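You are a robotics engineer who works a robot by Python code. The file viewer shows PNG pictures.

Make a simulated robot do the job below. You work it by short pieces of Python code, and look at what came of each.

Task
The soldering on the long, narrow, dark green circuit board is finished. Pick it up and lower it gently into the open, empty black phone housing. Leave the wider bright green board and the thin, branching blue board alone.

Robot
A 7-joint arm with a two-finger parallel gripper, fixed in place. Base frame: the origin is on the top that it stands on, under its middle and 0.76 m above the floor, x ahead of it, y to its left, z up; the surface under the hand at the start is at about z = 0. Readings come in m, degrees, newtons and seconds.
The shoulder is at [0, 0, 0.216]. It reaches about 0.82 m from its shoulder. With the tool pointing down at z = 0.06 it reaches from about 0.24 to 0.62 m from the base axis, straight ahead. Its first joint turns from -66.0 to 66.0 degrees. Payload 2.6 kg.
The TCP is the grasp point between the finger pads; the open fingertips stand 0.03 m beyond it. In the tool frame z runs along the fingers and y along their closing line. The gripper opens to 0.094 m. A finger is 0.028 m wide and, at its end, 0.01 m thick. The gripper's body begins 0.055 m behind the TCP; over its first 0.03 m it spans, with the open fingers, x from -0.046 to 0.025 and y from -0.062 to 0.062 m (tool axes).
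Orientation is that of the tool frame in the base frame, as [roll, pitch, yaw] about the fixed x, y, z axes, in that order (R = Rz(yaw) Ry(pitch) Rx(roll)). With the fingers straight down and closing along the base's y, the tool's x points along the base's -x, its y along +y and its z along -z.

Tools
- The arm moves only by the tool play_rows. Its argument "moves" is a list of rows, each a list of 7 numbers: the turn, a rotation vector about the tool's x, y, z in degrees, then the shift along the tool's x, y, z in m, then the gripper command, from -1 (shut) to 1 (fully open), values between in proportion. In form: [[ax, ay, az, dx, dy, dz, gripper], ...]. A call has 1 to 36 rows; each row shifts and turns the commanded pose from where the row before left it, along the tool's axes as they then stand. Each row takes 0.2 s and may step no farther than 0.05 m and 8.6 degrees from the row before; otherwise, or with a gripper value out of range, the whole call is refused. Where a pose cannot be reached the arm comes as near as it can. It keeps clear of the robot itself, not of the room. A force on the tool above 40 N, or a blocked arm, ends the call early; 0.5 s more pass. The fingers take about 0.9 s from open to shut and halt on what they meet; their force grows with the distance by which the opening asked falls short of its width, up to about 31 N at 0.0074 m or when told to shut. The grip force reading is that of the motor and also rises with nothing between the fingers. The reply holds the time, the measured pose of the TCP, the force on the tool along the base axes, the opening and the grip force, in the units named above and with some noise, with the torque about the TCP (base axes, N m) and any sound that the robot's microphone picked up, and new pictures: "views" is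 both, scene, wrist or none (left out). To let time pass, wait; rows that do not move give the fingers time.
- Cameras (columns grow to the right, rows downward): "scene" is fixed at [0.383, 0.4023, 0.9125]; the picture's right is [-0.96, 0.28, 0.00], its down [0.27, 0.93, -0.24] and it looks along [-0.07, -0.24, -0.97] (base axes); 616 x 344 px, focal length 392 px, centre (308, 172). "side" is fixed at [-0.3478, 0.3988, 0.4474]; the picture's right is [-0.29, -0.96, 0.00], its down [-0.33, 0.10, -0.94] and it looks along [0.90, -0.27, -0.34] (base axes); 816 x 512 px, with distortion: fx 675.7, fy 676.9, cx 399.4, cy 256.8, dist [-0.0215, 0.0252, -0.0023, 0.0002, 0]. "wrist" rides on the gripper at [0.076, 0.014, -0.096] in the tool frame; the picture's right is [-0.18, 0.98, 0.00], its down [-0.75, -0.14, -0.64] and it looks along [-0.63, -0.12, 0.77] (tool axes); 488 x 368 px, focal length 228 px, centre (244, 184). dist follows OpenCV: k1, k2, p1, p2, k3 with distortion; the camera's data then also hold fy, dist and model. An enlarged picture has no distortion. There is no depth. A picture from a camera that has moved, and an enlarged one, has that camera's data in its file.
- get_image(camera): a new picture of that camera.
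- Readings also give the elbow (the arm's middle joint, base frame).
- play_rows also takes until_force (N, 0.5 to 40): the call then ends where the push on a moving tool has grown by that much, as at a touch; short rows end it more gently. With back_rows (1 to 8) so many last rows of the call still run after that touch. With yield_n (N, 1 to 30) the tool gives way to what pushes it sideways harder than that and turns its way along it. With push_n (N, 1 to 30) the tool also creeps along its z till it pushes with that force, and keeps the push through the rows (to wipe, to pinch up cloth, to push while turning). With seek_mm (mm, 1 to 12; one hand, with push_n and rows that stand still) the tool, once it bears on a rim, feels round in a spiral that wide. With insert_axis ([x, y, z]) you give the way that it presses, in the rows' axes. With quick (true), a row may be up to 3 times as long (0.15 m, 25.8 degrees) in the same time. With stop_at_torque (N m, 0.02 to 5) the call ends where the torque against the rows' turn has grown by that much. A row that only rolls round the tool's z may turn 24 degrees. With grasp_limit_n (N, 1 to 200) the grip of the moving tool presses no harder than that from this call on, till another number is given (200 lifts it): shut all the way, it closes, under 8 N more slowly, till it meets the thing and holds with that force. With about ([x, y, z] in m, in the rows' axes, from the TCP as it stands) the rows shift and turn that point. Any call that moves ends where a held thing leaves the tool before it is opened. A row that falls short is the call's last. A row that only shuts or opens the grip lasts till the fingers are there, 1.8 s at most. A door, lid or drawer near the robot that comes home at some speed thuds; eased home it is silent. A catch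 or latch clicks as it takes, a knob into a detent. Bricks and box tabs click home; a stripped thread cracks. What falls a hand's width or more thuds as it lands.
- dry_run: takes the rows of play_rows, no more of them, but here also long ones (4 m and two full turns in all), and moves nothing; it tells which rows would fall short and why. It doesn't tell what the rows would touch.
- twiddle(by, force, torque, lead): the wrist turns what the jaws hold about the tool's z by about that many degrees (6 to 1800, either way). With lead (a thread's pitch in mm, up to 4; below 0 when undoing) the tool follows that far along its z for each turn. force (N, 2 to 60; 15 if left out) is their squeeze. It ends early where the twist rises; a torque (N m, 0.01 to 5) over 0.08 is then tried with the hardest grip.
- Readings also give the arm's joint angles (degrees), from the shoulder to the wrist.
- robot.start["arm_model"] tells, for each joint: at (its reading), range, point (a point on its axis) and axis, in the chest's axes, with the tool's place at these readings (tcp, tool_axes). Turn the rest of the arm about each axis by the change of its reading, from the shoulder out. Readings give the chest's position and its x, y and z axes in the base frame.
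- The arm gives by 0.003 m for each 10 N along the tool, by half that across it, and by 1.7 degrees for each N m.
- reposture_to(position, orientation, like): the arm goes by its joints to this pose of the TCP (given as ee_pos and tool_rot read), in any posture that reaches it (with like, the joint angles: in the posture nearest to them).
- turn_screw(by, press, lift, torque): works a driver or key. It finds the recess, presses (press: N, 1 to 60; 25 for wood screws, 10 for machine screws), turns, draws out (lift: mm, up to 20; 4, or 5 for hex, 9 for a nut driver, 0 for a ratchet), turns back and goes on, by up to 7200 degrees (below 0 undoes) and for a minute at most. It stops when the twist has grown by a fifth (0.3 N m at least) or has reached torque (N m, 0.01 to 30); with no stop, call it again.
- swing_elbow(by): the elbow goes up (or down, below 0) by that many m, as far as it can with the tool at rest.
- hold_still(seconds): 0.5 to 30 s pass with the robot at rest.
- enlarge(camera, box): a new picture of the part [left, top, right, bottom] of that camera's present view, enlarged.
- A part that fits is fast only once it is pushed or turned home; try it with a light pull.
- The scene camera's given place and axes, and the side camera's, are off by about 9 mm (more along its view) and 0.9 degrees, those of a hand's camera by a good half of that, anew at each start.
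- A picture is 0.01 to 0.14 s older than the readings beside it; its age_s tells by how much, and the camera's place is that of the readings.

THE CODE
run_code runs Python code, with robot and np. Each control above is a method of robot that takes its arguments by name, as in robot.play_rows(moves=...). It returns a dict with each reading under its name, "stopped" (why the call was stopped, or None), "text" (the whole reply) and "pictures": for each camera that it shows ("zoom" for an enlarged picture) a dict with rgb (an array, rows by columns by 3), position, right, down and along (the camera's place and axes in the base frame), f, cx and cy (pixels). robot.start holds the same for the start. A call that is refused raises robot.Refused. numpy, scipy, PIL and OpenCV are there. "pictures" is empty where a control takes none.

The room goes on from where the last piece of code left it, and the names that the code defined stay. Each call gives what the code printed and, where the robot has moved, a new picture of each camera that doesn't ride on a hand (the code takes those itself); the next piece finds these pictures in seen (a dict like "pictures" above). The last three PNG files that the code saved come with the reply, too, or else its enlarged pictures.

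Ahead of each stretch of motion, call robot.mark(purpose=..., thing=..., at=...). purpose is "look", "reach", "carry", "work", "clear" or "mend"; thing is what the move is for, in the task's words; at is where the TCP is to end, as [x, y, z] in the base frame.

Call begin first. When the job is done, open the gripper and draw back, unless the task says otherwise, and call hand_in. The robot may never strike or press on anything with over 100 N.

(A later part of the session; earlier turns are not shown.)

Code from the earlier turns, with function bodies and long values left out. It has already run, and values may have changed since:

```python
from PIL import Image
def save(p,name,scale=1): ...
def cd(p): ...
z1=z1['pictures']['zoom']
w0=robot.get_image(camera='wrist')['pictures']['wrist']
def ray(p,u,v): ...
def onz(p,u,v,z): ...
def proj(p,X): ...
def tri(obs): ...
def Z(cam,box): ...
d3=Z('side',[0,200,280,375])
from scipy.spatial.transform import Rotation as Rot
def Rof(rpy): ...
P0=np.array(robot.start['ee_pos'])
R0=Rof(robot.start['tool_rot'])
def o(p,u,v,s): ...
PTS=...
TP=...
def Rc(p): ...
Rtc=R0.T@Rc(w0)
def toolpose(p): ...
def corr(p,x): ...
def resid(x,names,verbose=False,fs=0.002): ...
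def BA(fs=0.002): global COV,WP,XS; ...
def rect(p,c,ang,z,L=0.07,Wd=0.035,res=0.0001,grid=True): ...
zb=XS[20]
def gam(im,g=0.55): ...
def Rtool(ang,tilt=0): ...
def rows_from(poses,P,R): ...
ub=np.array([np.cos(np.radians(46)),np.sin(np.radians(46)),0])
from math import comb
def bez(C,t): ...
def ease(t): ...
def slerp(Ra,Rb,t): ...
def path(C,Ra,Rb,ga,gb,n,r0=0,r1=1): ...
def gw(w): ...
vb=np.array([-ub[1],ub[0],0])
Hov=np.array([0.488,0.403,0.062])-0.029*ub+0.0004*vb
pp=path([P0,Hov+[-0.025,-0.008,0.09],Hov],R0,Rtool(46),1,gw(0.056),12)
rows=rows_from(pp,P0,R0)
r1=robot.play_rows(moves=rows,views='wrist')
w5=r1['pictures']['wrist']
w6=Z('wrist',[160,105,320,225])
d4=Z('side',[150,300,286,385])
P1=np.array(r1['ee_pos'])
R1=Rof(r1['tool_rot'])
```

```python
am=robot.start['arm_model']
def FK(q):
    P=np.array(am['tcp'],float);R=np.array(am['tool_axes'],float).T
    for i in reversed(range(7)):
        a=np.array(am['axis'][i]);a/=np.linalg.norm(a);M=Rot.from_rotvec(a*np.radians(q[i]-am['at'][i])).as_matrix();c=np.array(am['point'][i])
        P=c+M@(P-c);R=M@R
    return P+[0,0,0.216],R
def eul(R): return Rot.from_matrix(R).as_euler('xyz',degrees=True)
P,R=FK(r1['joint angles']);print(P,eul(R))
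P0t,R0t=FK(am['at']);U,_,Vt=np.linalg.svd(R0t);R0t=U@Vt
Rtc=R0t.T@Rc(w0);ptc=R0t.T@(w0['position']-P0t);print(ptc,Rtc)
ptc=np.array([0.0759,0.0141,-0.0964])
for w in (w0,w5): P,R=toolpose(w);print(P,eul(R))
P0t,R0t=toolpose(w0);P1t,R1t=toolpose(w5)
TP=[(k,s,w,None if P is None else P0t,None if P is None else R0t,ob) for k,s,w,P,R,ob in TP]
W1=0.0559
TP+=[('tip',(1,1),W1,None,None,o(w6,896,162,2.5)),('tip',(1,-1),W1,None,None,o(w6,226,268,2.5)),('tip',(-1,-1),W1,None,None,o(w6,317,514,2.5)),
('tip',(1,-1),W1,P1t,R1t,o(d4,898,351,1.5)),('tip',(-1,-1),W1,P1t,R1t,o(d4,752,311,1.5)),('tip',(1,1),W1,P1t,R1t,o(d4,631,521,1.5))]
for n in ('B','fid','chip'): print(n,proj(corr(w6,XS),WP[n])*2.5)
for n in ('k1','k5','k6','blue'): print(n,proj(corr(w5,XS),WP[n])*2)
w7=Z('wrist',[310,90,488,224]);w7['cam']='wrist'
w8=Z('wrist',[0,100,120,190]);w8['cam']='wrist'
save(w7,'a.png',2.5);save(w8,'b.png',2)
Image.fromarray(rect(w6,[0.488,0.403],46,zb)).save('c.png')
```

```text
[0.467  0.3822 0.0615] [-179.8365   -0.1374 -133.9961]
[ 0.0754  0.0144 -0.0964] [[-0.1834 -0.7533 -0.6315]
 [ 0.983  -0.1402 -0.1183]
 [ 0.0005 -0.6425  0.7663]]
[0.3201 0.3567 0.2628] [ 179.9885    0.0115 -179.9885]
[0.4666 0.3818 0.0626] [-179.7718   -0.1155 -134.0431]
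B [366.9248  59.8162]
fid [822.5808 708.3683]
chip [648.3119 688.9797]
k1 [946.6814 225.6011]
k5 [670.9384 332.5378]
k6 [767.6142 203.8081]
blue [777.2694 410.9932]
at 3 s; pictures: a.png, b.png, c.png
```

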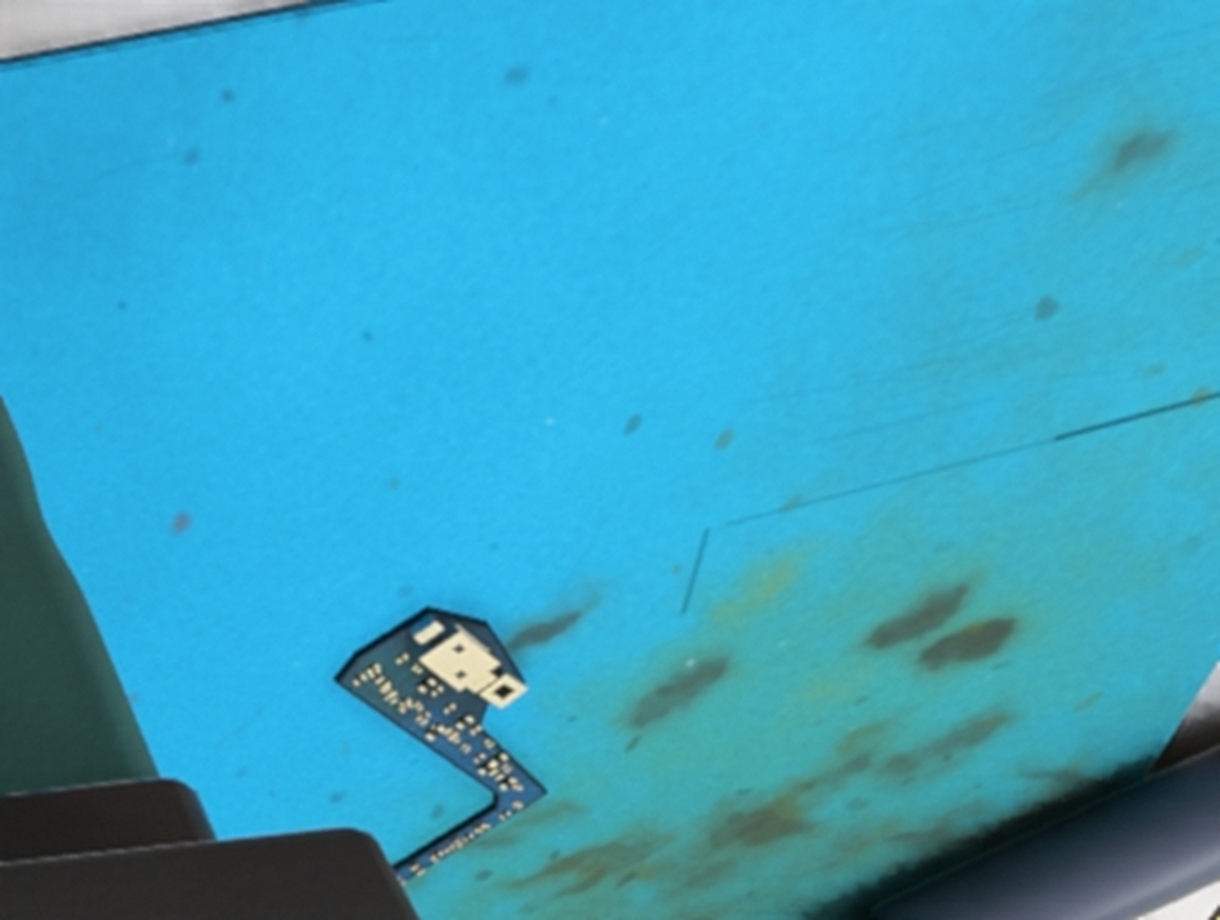

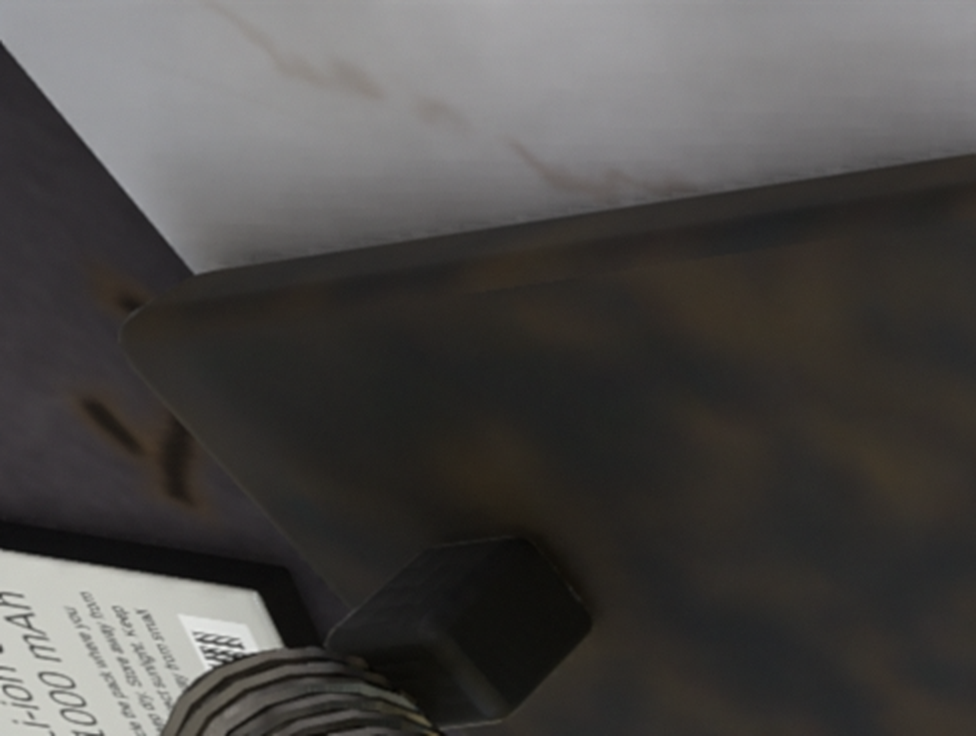

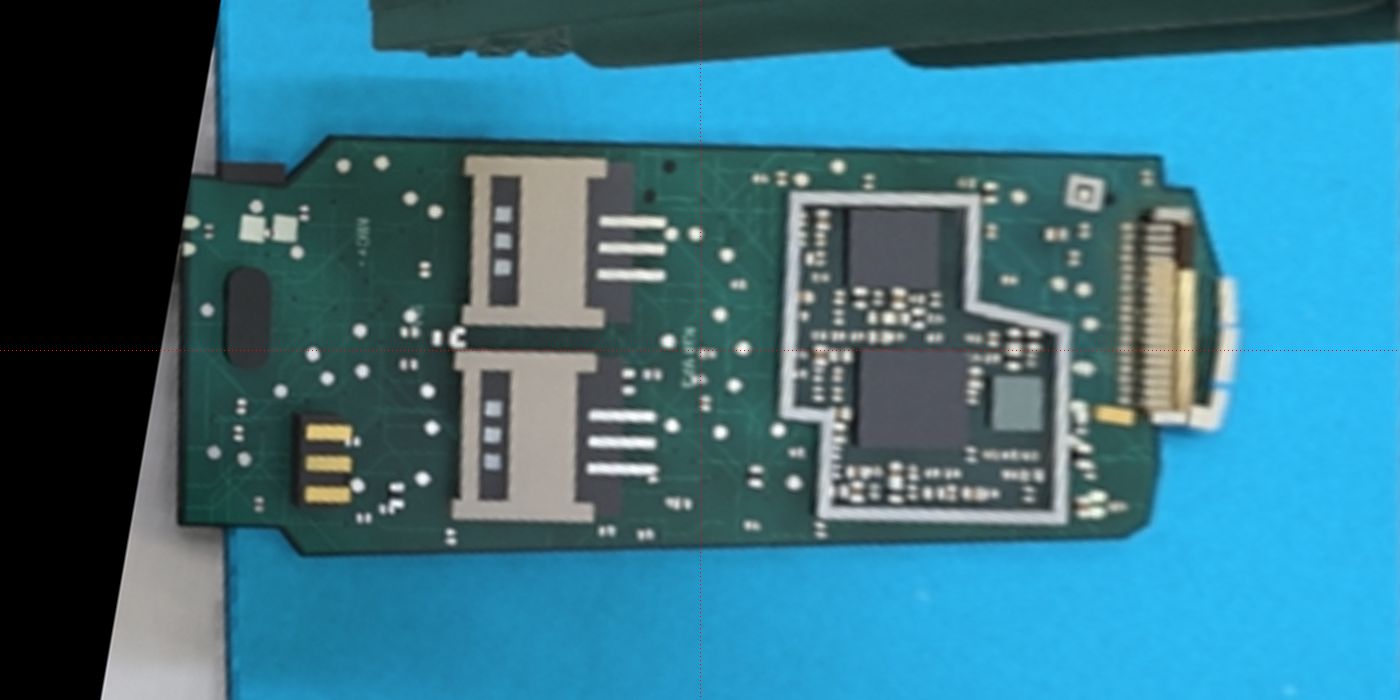

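```python
for n,ob in {'k1':o(w7,1138,152,2.5),'k2':o(w7,1046,308,2.5),'k3':o(w7,1056,439,2.5),'k5':o(w7,181,522,2.5),'k6':o(w7,516,75,2.5),'blue':o(w7,546,794,2.5),'fid':o(w6,825,710,2.5),'chip':o(w6,648,691,2.5),'B':o(w6,365,53,2.5)}.items(): PTS[n][1].append(ob)
BA()
zb=XS[20]
Image.fromarray(rect(w6,[0.488,0.403],46,zb)).save('c.png')
print((P1t-[0.488,0.403,0])@ub,(P1t-[0.488,0.403,0])@vb)
```

```text
tip (1, 1) side [-1.7312 -0.3491]
tip (-1, 1) wrist [ 1.2322 -6.4015]
tip (-1, -1) wrist [1.3397 0.3271]
cost 34.48475110119685 132
scene [-0.3121 -0.1531  0.481 ] [-0.0031 -0.0001  0.0123]
side [-0.3892  0.1955 -0.4387] [-0.0004 -0.0016  0.0104]
wrist [ 0.1955 -0.1116 -0.7144] [ 0.0057  0.001  -0.0086]
planes [0.0004 0.0102 0.0119] [0.0007 0.0005 0.0006] tool [ 0.0136  0.0007  0.03    0.0243  0.0394  0.0216 -0.0638] f [ 0.0006  0.0001 -0.0005]
A [0.4392 0.3785 0.0118] [0.0003 0.0002 0.0006]
B [0.4634 0.354  0.012 ] [0.0003 0.0002 0.0006]
fid [0.5016 0.4404 0.012 ] [0.0003 0.0002 0.0006]
chip [0.5113 0.421  0.0127] [0.0003 0.0002 0.0006]
slab [0.471  0.1582 0.008 ] [0.0006 0.0004 0.0007]
m10 [0.3785 0.1042 0.0004] [0.0005 0.0004 0.0007]
-0.03005116580265884 0.0006712663778917199
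at 3 s; pictures: c.png
```

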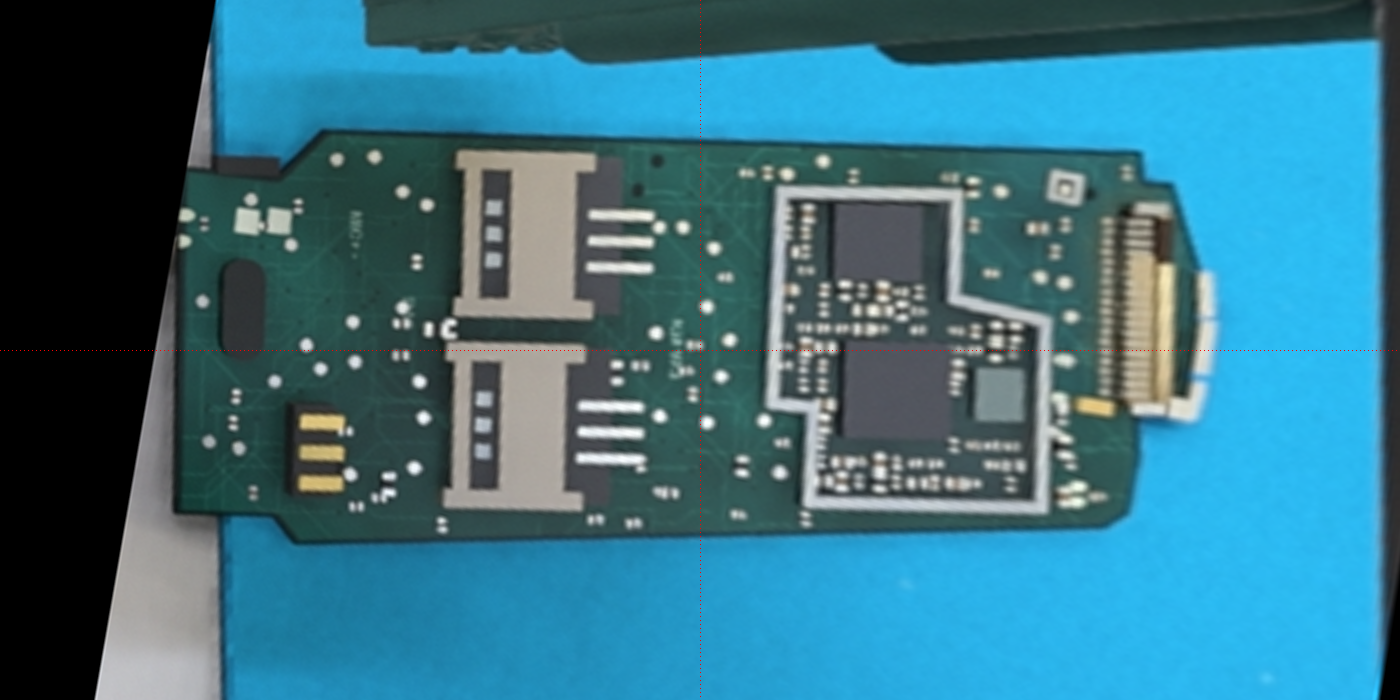

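```python
g0=gw(0.056)
dxy=0.001*ub+0.0006*vb
zs=[0.058,0.053,0.0485,0.045,0.0428,0.0416,0.041,0.0406,0.0402,0.0399,0.0396]
pp=[(np.r_[(P1t+dxy*min(1,(i+1)/4))[:2],z],R1t,g0) for i,z in enumerate(zs)]
robot.mark(purpose='reach',thing='long, narrow, dark green circuit board',at=[float(v) for v in pp[-1][0]])
r2=robot.play_rows(moves=rows_from(pp,P1t,R1t),until_force=2.5,views='wrist');print(r2['text'])
def look(r=None):
    w=(r or robot.get_image(camera='wrist'))['pictures']['wrist'];w['cam']='wrist';P,R=toolpose(w);print('true',P,eul(R));return w,P,R
def Z(cam,box):
    p=robot.enlarge(camera=cam,box=[int(b) for b in box])['pictures']['zoom'];p['cam']=cam;return p
w9,P2,R2=look(r2)
print((P2-[0.488,0.403,0])@ub,(P2-[0.488,0.403,0])@vb)
for sx in (1,-1):
    for sy in (1,-1): print(P2+R2@[sx*.014,sy*.028,.03])
w10=Z('wrist',[160,105,320,225]);d5=Z('side',[150,300,286,385])
save(w10,'a.png',2.5);save(d5,'b.png',1.5)
```

```text
clock: 5.7
ee_pos: [0.4673, 0.3851, 0.041]
tool_rot: [-179.9, 0.0, -134.0]
force: [-0.4, -0.5, 0.5]
wrist_torque: [0.02, 0.01, 0.03]
gripper_width: 0.0559
grip_force: 0.1
joint angles: [-37.3, 69.5, 7.0, 36.6, -32.8, 88.3, -30.1]
elbow: [0.2374, 0.1856, 0.3005]
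joints allow a turn about the tool's z of: [220.0, -150.0]
chest position: [0.0001, -0.0007, 0.2159]
chest axes: [[1.0, 0.0, 0.0], [0.0, 1.0, 0.0], [0.0, 0.0, 1.0]]
stopped in row 11: the force on the tool changed by as much as was asked; the commanded pose now lies on the row's line, as far along as the tool got
true [0.4655 0.385  0.0413] [-179.9459   -0.1879 -134.1033]
-0.028583351437269342 0.0036857618073239894
[0.4356 0.3943 0.0113]
[0.4758 0.3554 0.0113]
[0.4551 0.4144 0.0112]
[0.4953 0.3755 0.0112]
at 6 s; pictures: scene, side, a.png, b.png
```

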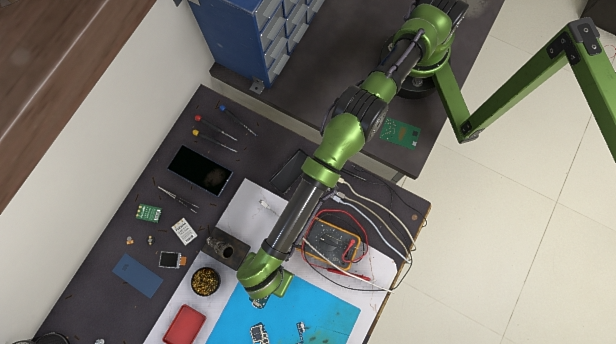

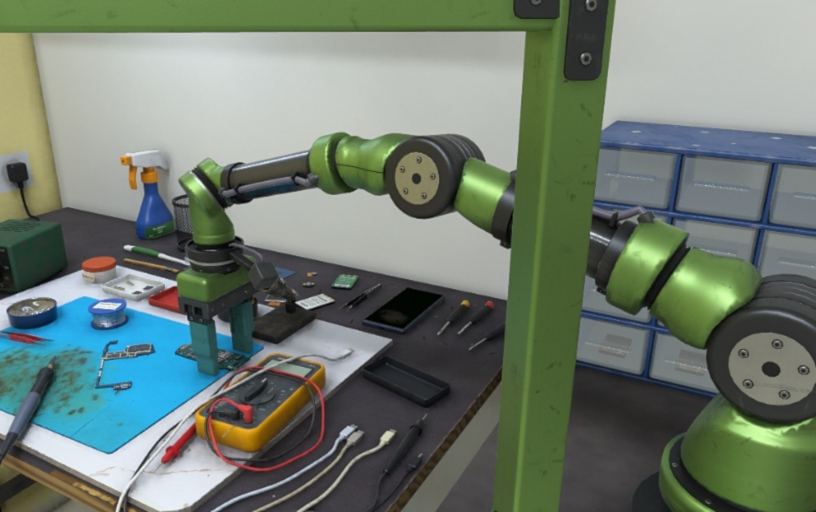

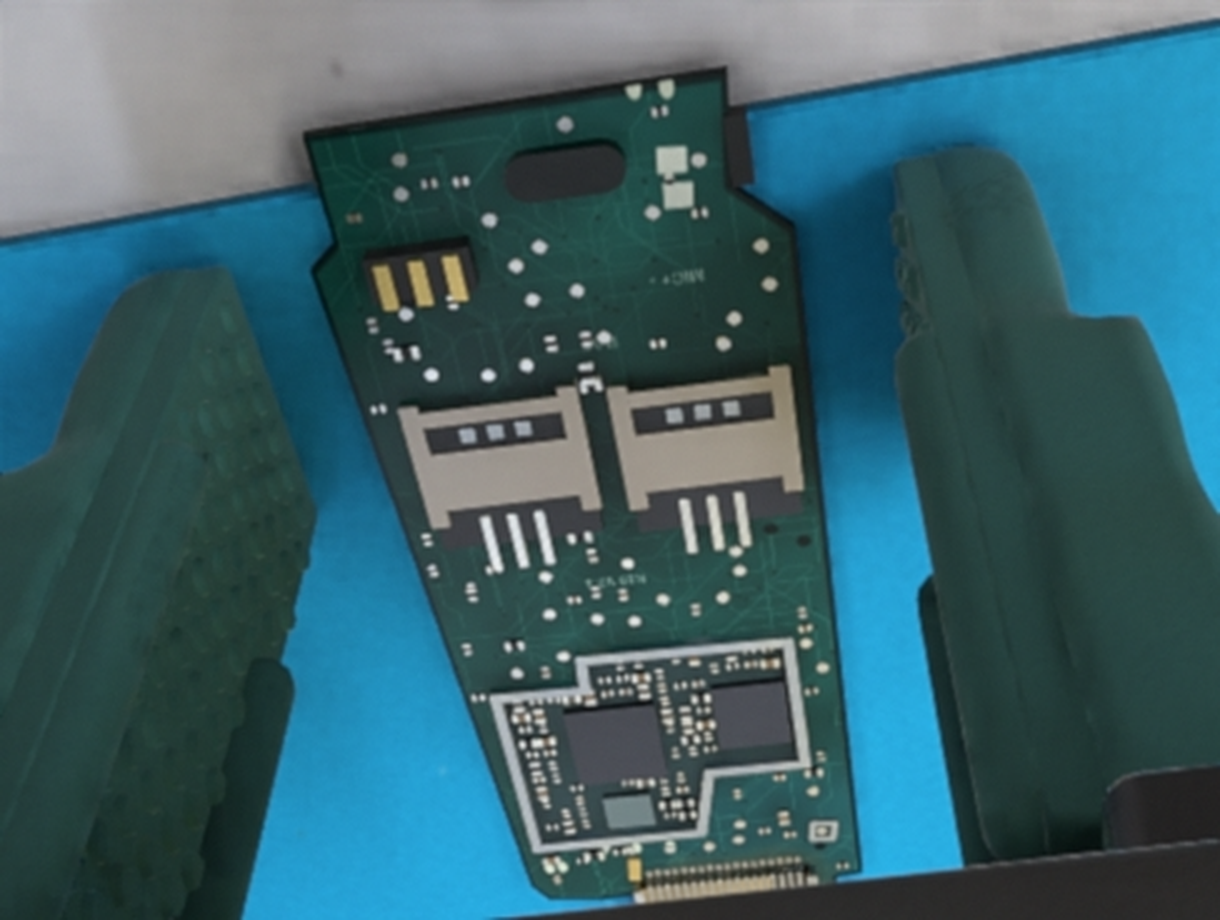

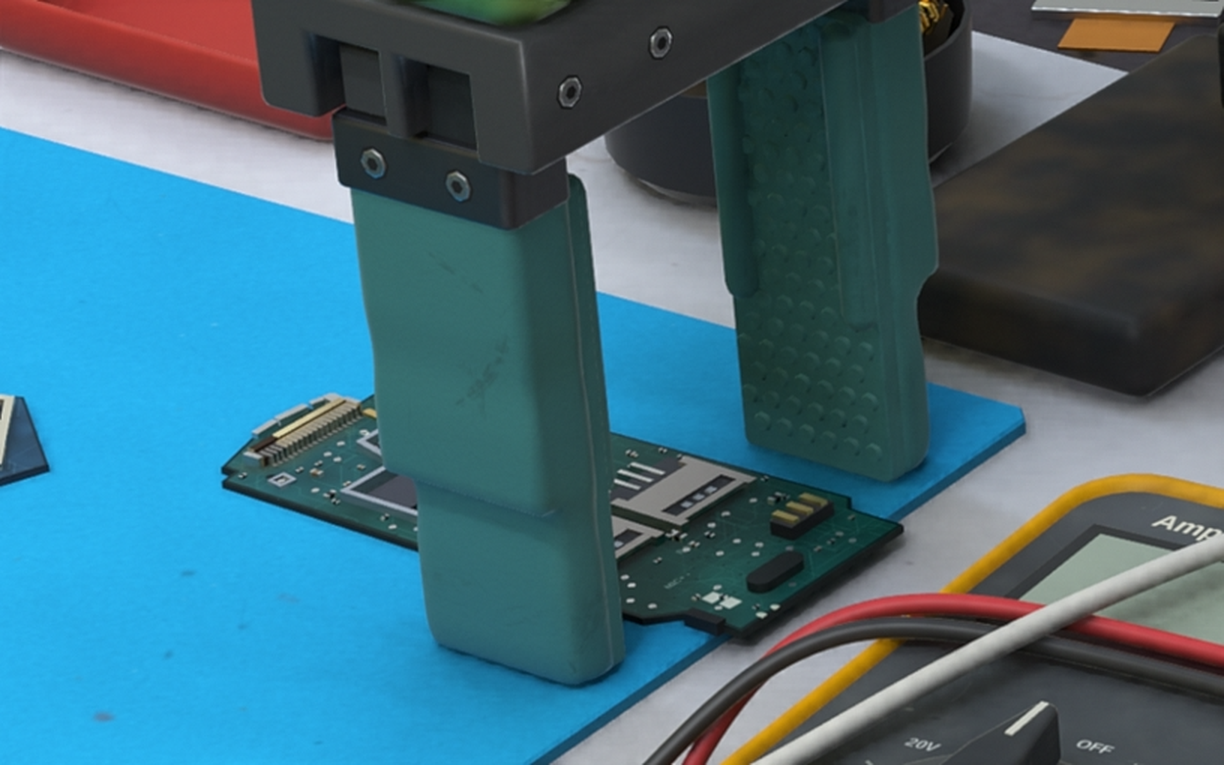

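```python
def intool(p):
    q=dict(p);q['position']=ptc.copy();q['R']=Rtc.copy();q['right'],q['down'],q['along']=Rtc.T;return q
im=rect(intool(w10),[-0.02,0],0,0.0284,L=0.065,Wd=0.04)
for y in (-.0286,.0286): im[int((0.04-y)/1e-4),::3]=[255,255,0]
for x in (-.0136,.0136): im[::3,int((0.085+x)/1e-4)]=[255,255,0]
Image.fromarray(im).save('a.png')
c=corr(d5,XS)
for n,(u,v) in {'-y near':(891,481),'-y far':(748,444),'+y near':(625,660)}.items():
    X=onz(c,u/1.5,v/1.5,XS[19]);print(n,X,(X-[0.488,0.403,0])@ub,(X-[0.488,0.403,0])@vb)
```

```text
-y near [0.4801 0.3542 0.0102] -0.04055107945417663 -0.02823722769752179
-y far [0.4977 0.3737 0.0102] -0.01433833940631674 -0.0272650474911494
+y near [0.4377 0.3945 0.0102] -0.041021596336057314 0.0303117789156954
at 6 s; pictures: a.png
```

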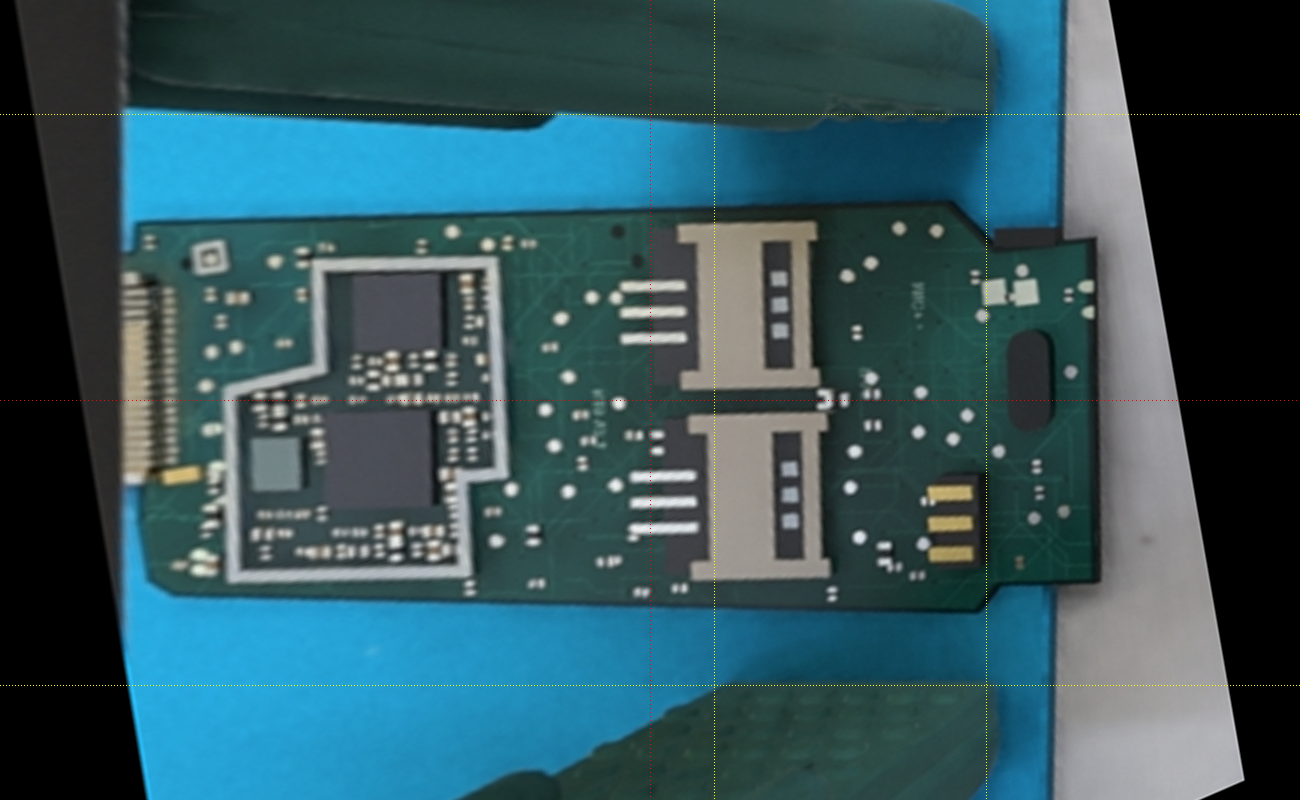

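```python
r3=robot.play_rows(moves=[[0,0,0,0.0008,-0.0006,0.0002,-1],[0,0,0,0,0,0,-1],[0,0,0,0,0,0,-1],[0,0,0,0,0,0,-1]],grasp_limit_n=9,views='wrist');print(r3['text'])
w11,P3,R3=look(r3)
w12=Z('wrist',[160,105,320,225]);d6=Z('side',[150,300,286,385])
def rt(w,z=0.0284):
    im=rect(intool(w),[-0.02,0],0,z,L=0.065,Wd=0.04)
    for x in (-.0136,.0136): im[::3,int((0.085+x)/1e-4)]=[255,255,0]
    return im
Image.fromarray(rt(w12)).save('a.png');save(d6,'b.png',1.5)
```

```text
clock: 6.9
ee_pos: [0.4678, 0.3835, 0.0411]
tool_rot: [-179.9, 0.0, -134.0]
force: [-0.1, 0.2, -0.5]
mean force: [0.24, -0.05, 0.1]
wrist_torque: [-0.02, 0.06, -0.03]
gripper_width: 0.044
grip_force: 0.3
joint angles: [-37.2, 69.3, 7.0, 37.0, -32.8, 88.1, -30.1]
elbow: [0.2347, 0.183, 0.2973]
joints allow a turn about the tool's z of: [220.0, -150.0]
chest position: [0.0001, -0.0007, 0.2159]
chest axes: [[1.0, 0.0, 0.0], [0.0, 1.0, 0.0], [0.0, 0.0, 1.0]]
true [0.4674 0.3837 0.0404] [ 179.999    -0.089  -134.1725]
at 7 s; pictures: scene, side, a.png, b.png
```

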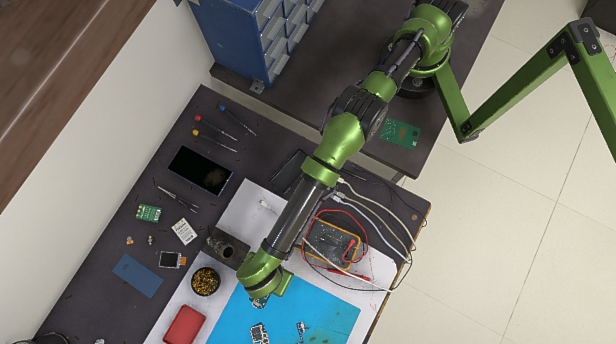

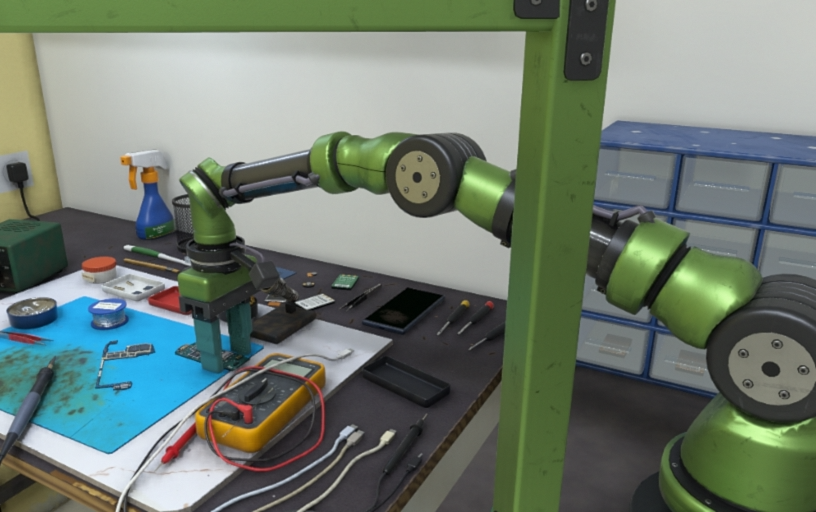

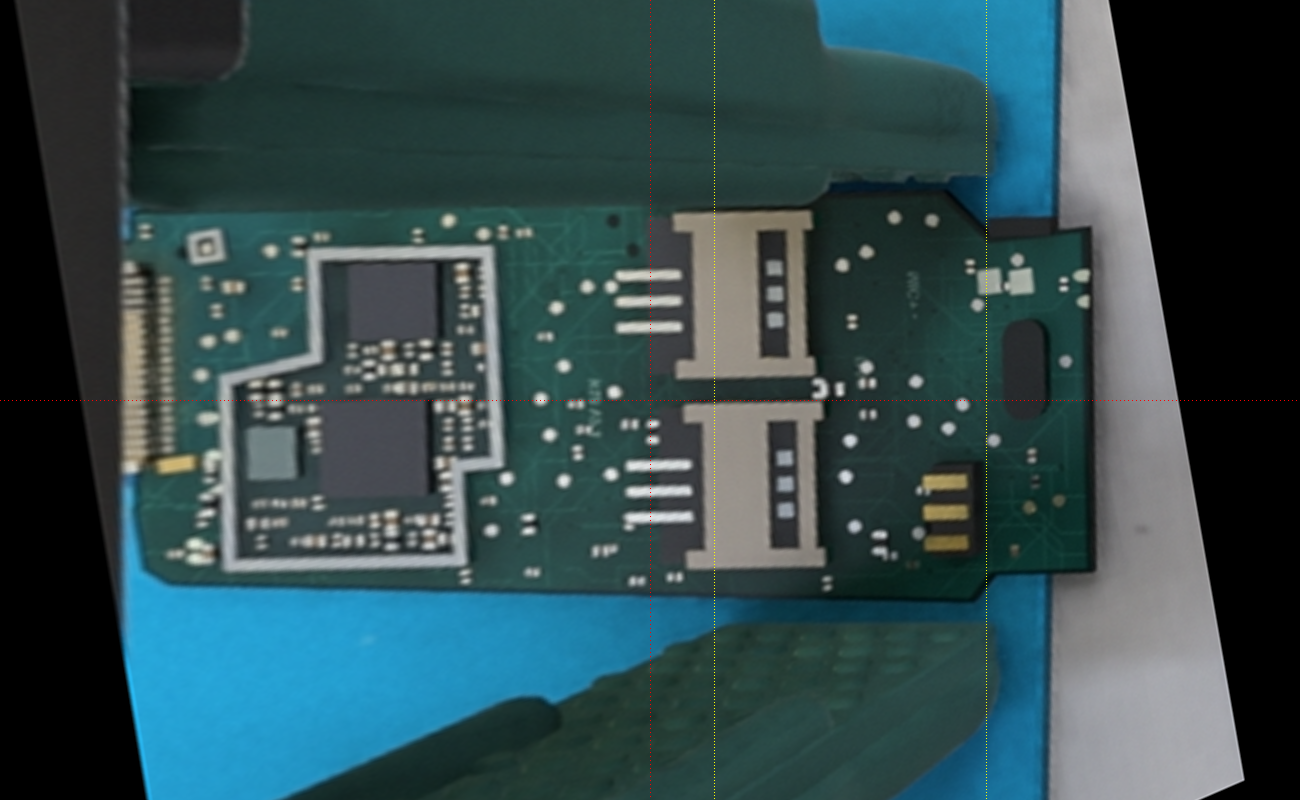

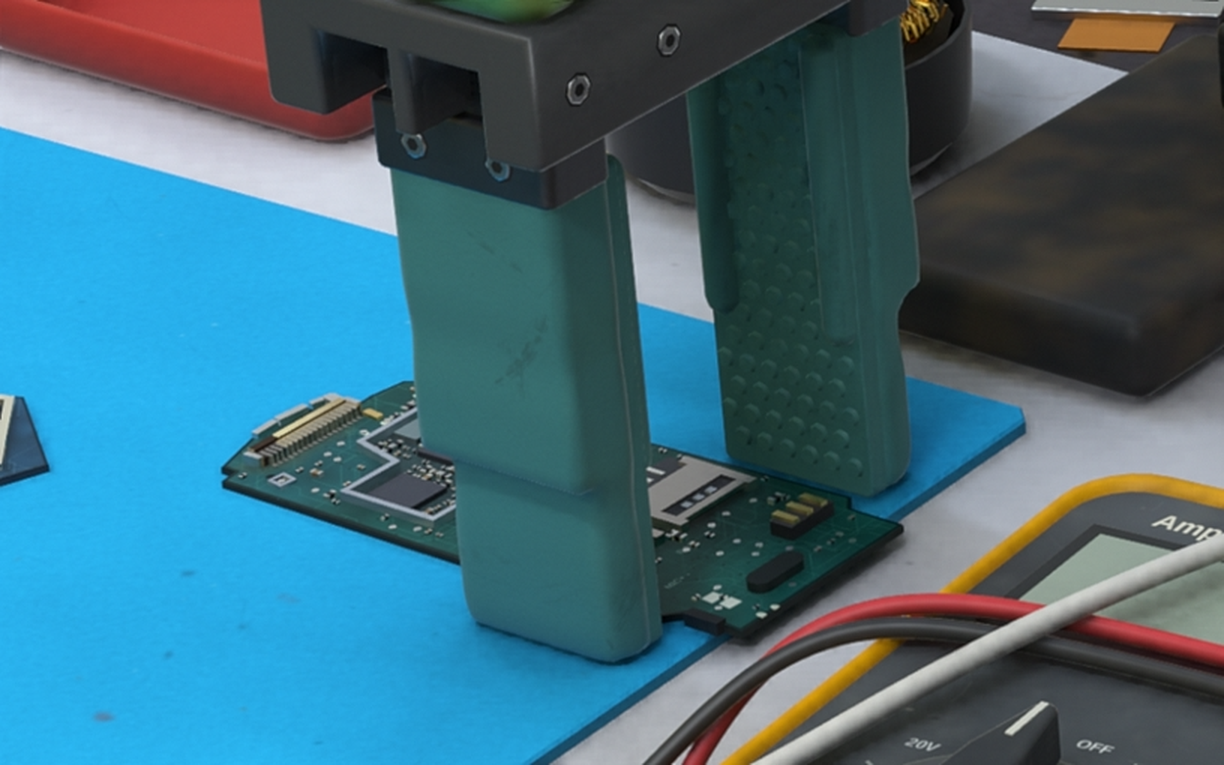

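```python
r4=robot.hold_still(seconds=0.5);print(r4['text'])
w13,P4,R4=look()
w14=Z('wrist',[160,105,320,225]);d7=Z('side',[150,300,286,385]);w15=Z('wrist',[172,125,254,187])
Image.fromarray(rt(w14)).save('a.png');save(w15,'c.png',2.5)
Image.fromarray(d7['rgb'][250:470,280:630]).resize((1400,880),Image.LANCZOS).save('b.png')
```

```text
clock: 7.5
ee_pos: [0.4676, 0.3835, 0.041]
tool_rot: [-179.9, 0.0, -134.0]
force: [0.1, -0.8, 0.7]
mean force: [-0.3, -0.21, 0.23]
wrist_torque: [0.02, 0.02, -0.02]
gripper_width: 0.0406
grip_force: 7.0
joint angles: [-37.2, 69.3, 7.0, 37.0, -32.7, 88.1, -30.1]
elbow: [0.2347, 0.183, 0.2973]
chest position: [0.0001, -0.0007, 0.2159]
chest axes: [[1.0, 0.0, 0.0], [0.0, 1.0, 0.0], [0.0, 0.0, 1.0]]
true [0.4673 0.3837 0.0404] [ 179.9848   -0.0959 -134.1617]
at 8 s; pictures: scene, side, a.png, c.png, b.png
```

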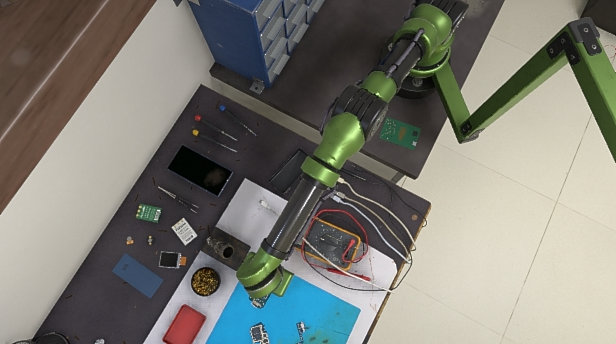

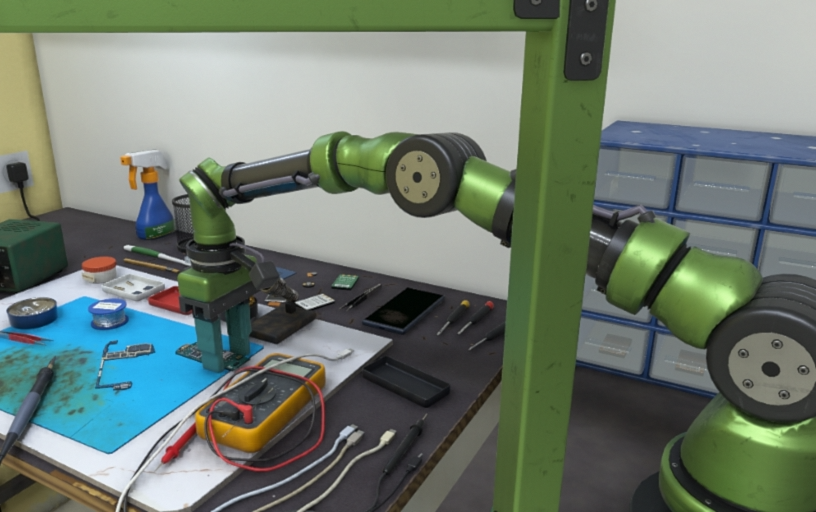

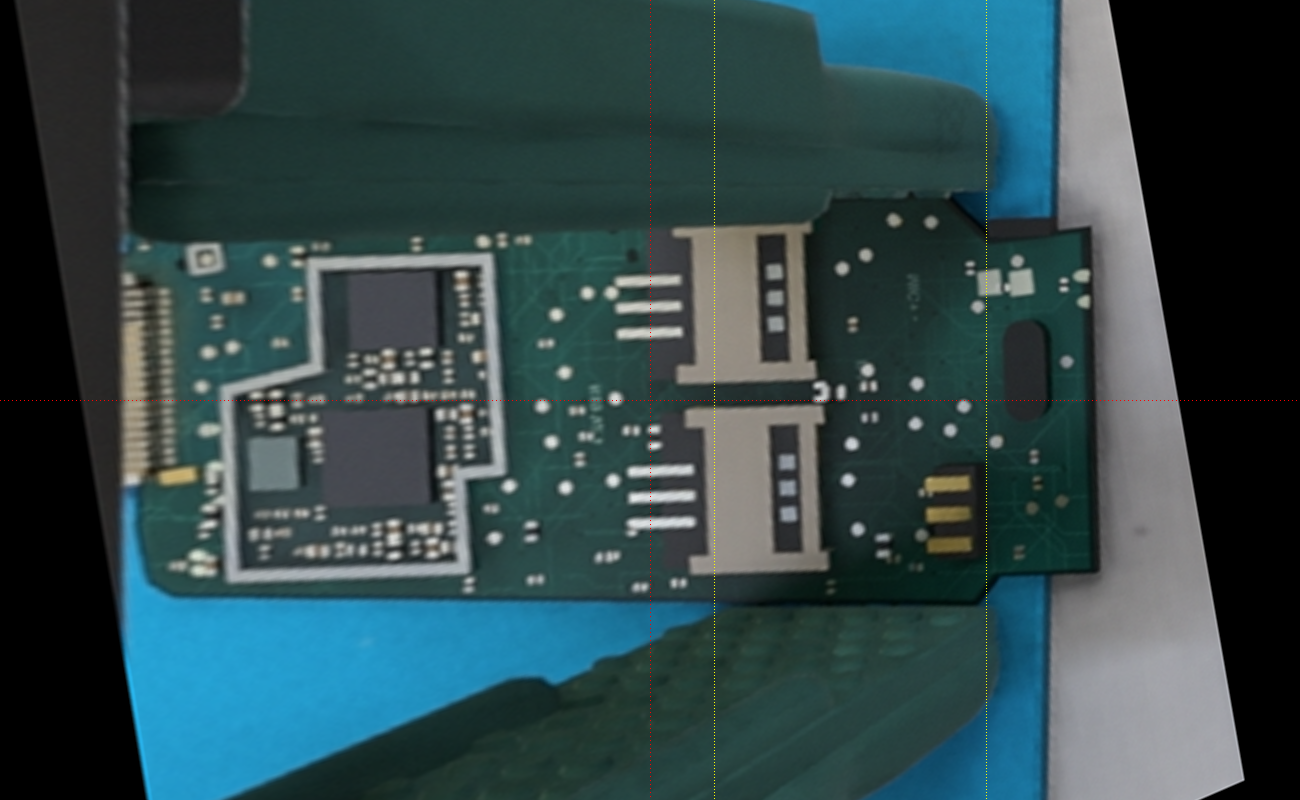

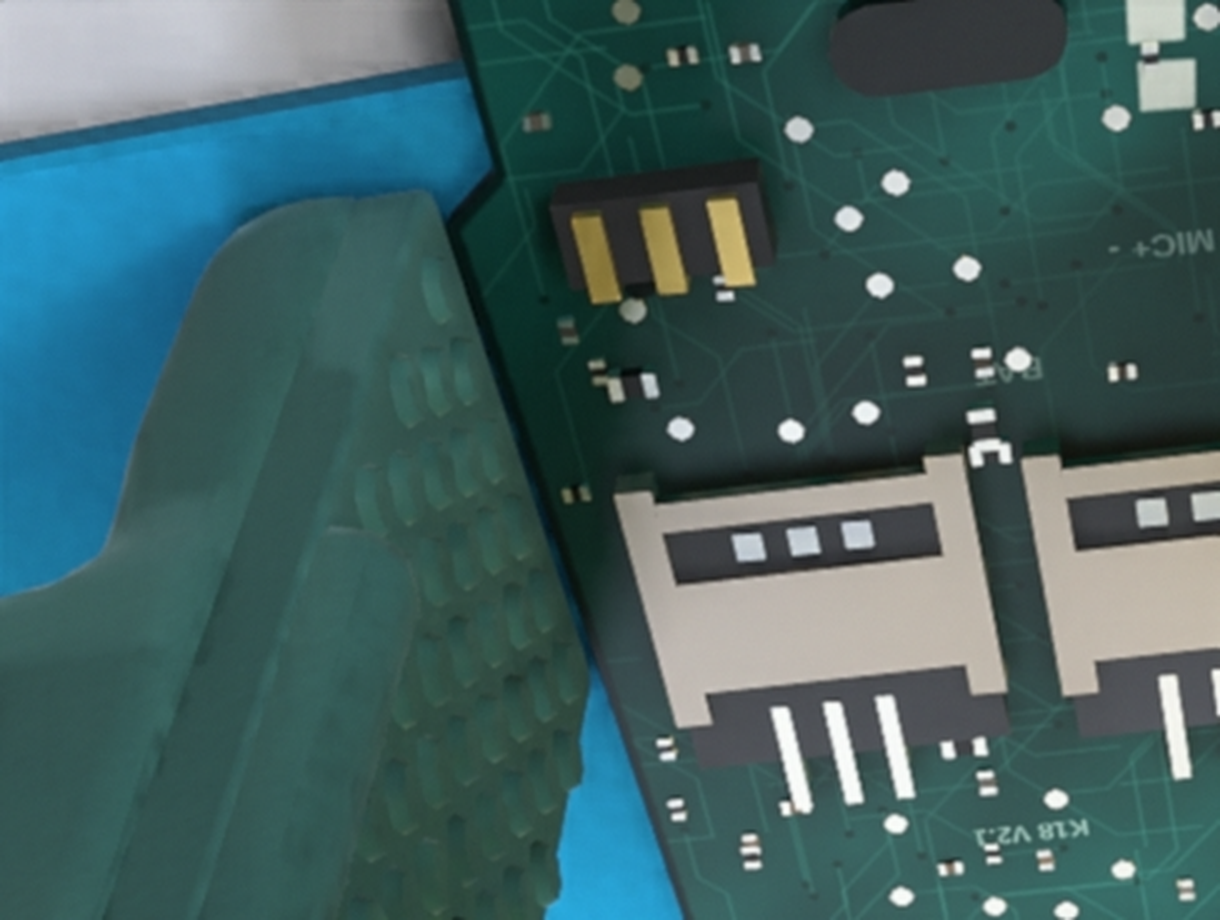

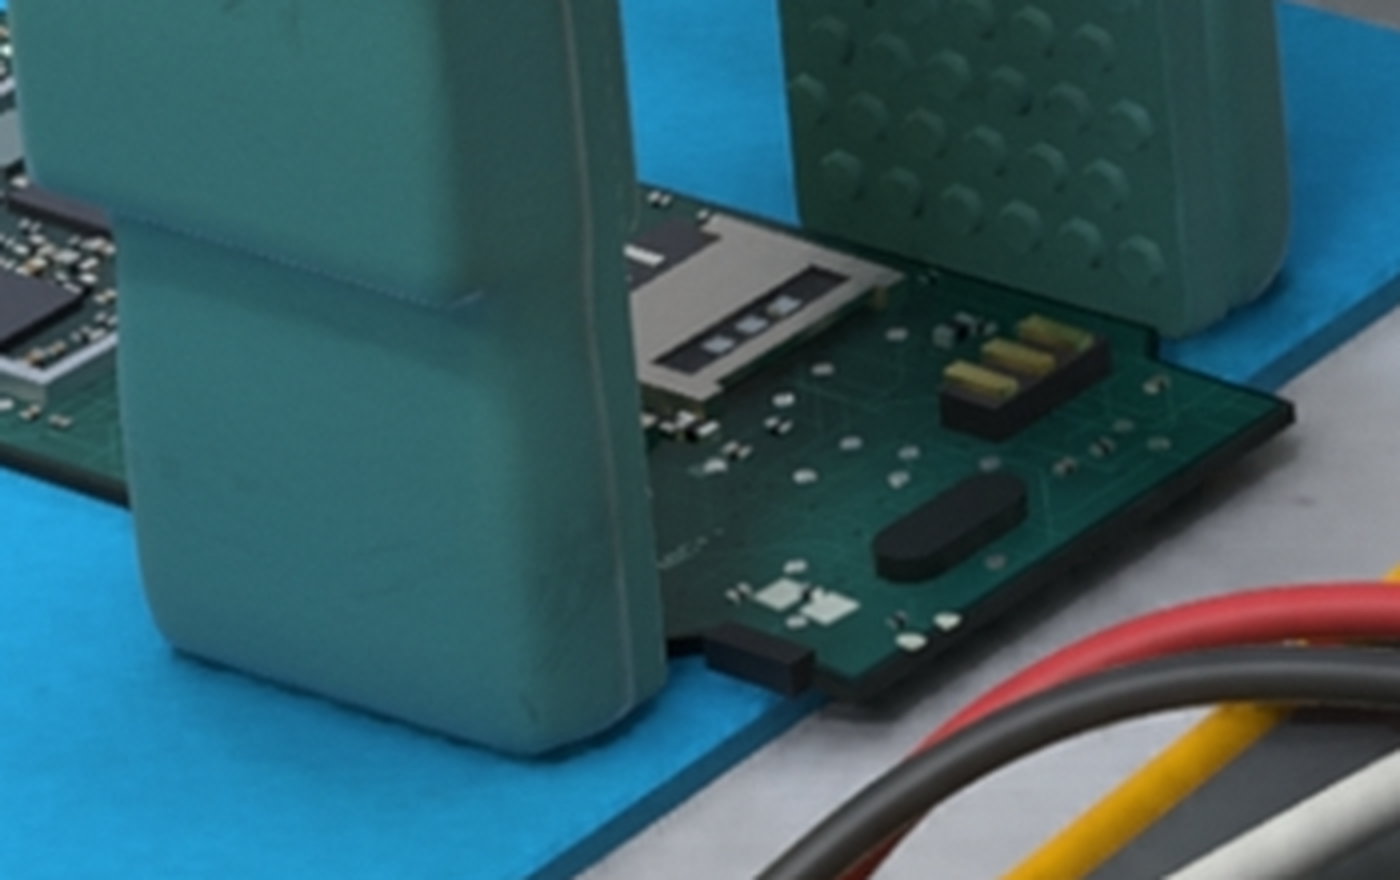

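```python
robot.mark(purpose='carry',thing='long, narrow, dark green circuit board',at=[0.342,0.161,0.047])
r5=robot.play_rows(moves=[[0,0,0,0,0,-d,-1] for d in (0.001,0.003,0.005,0.005,0.003)],views='wrist');print(r5['text'])
w16,P5,R5=look(r5)
w17=Z('wrist',[160,105,320,225]);d8=Z('side',[150,300,286,385])
Image.fromarray(rt(w17)).save('a.png');save(d8,'b.png',1.5)
```

```text
clock: 8.8
ee_pos: [0.4661, 0.3825, 0.0581]
tool_rot: [-179.9, 0.1, -134.0]
force: [-0.2, 0.1, 0.1]
wrist_torque: [0.0, 0.01, -0.01]
gripper_width: 0.041
grip_force: 7.7
joint angles: [-37.4, 67.7, 6.7, 36.9, -33.2, 90.1, -31.0]
elbow: [0.2315, 0.1833, 0.3074]
joints allow a turn about the tool's z of: [220.0, -140.0]
chest position: [0.0001, -0.0007, 0.2159]
chest axes: [[1.0, 0.0, 0.0], [0.0, 1.0, 0.0], [0.0, 0.0, 1.0]]
true [0.4646 0.3837 0.0581] [ 179.9925    0.0487 -134.177 ]
at 9 s; pictures: scene, side, a.png, b.png
```

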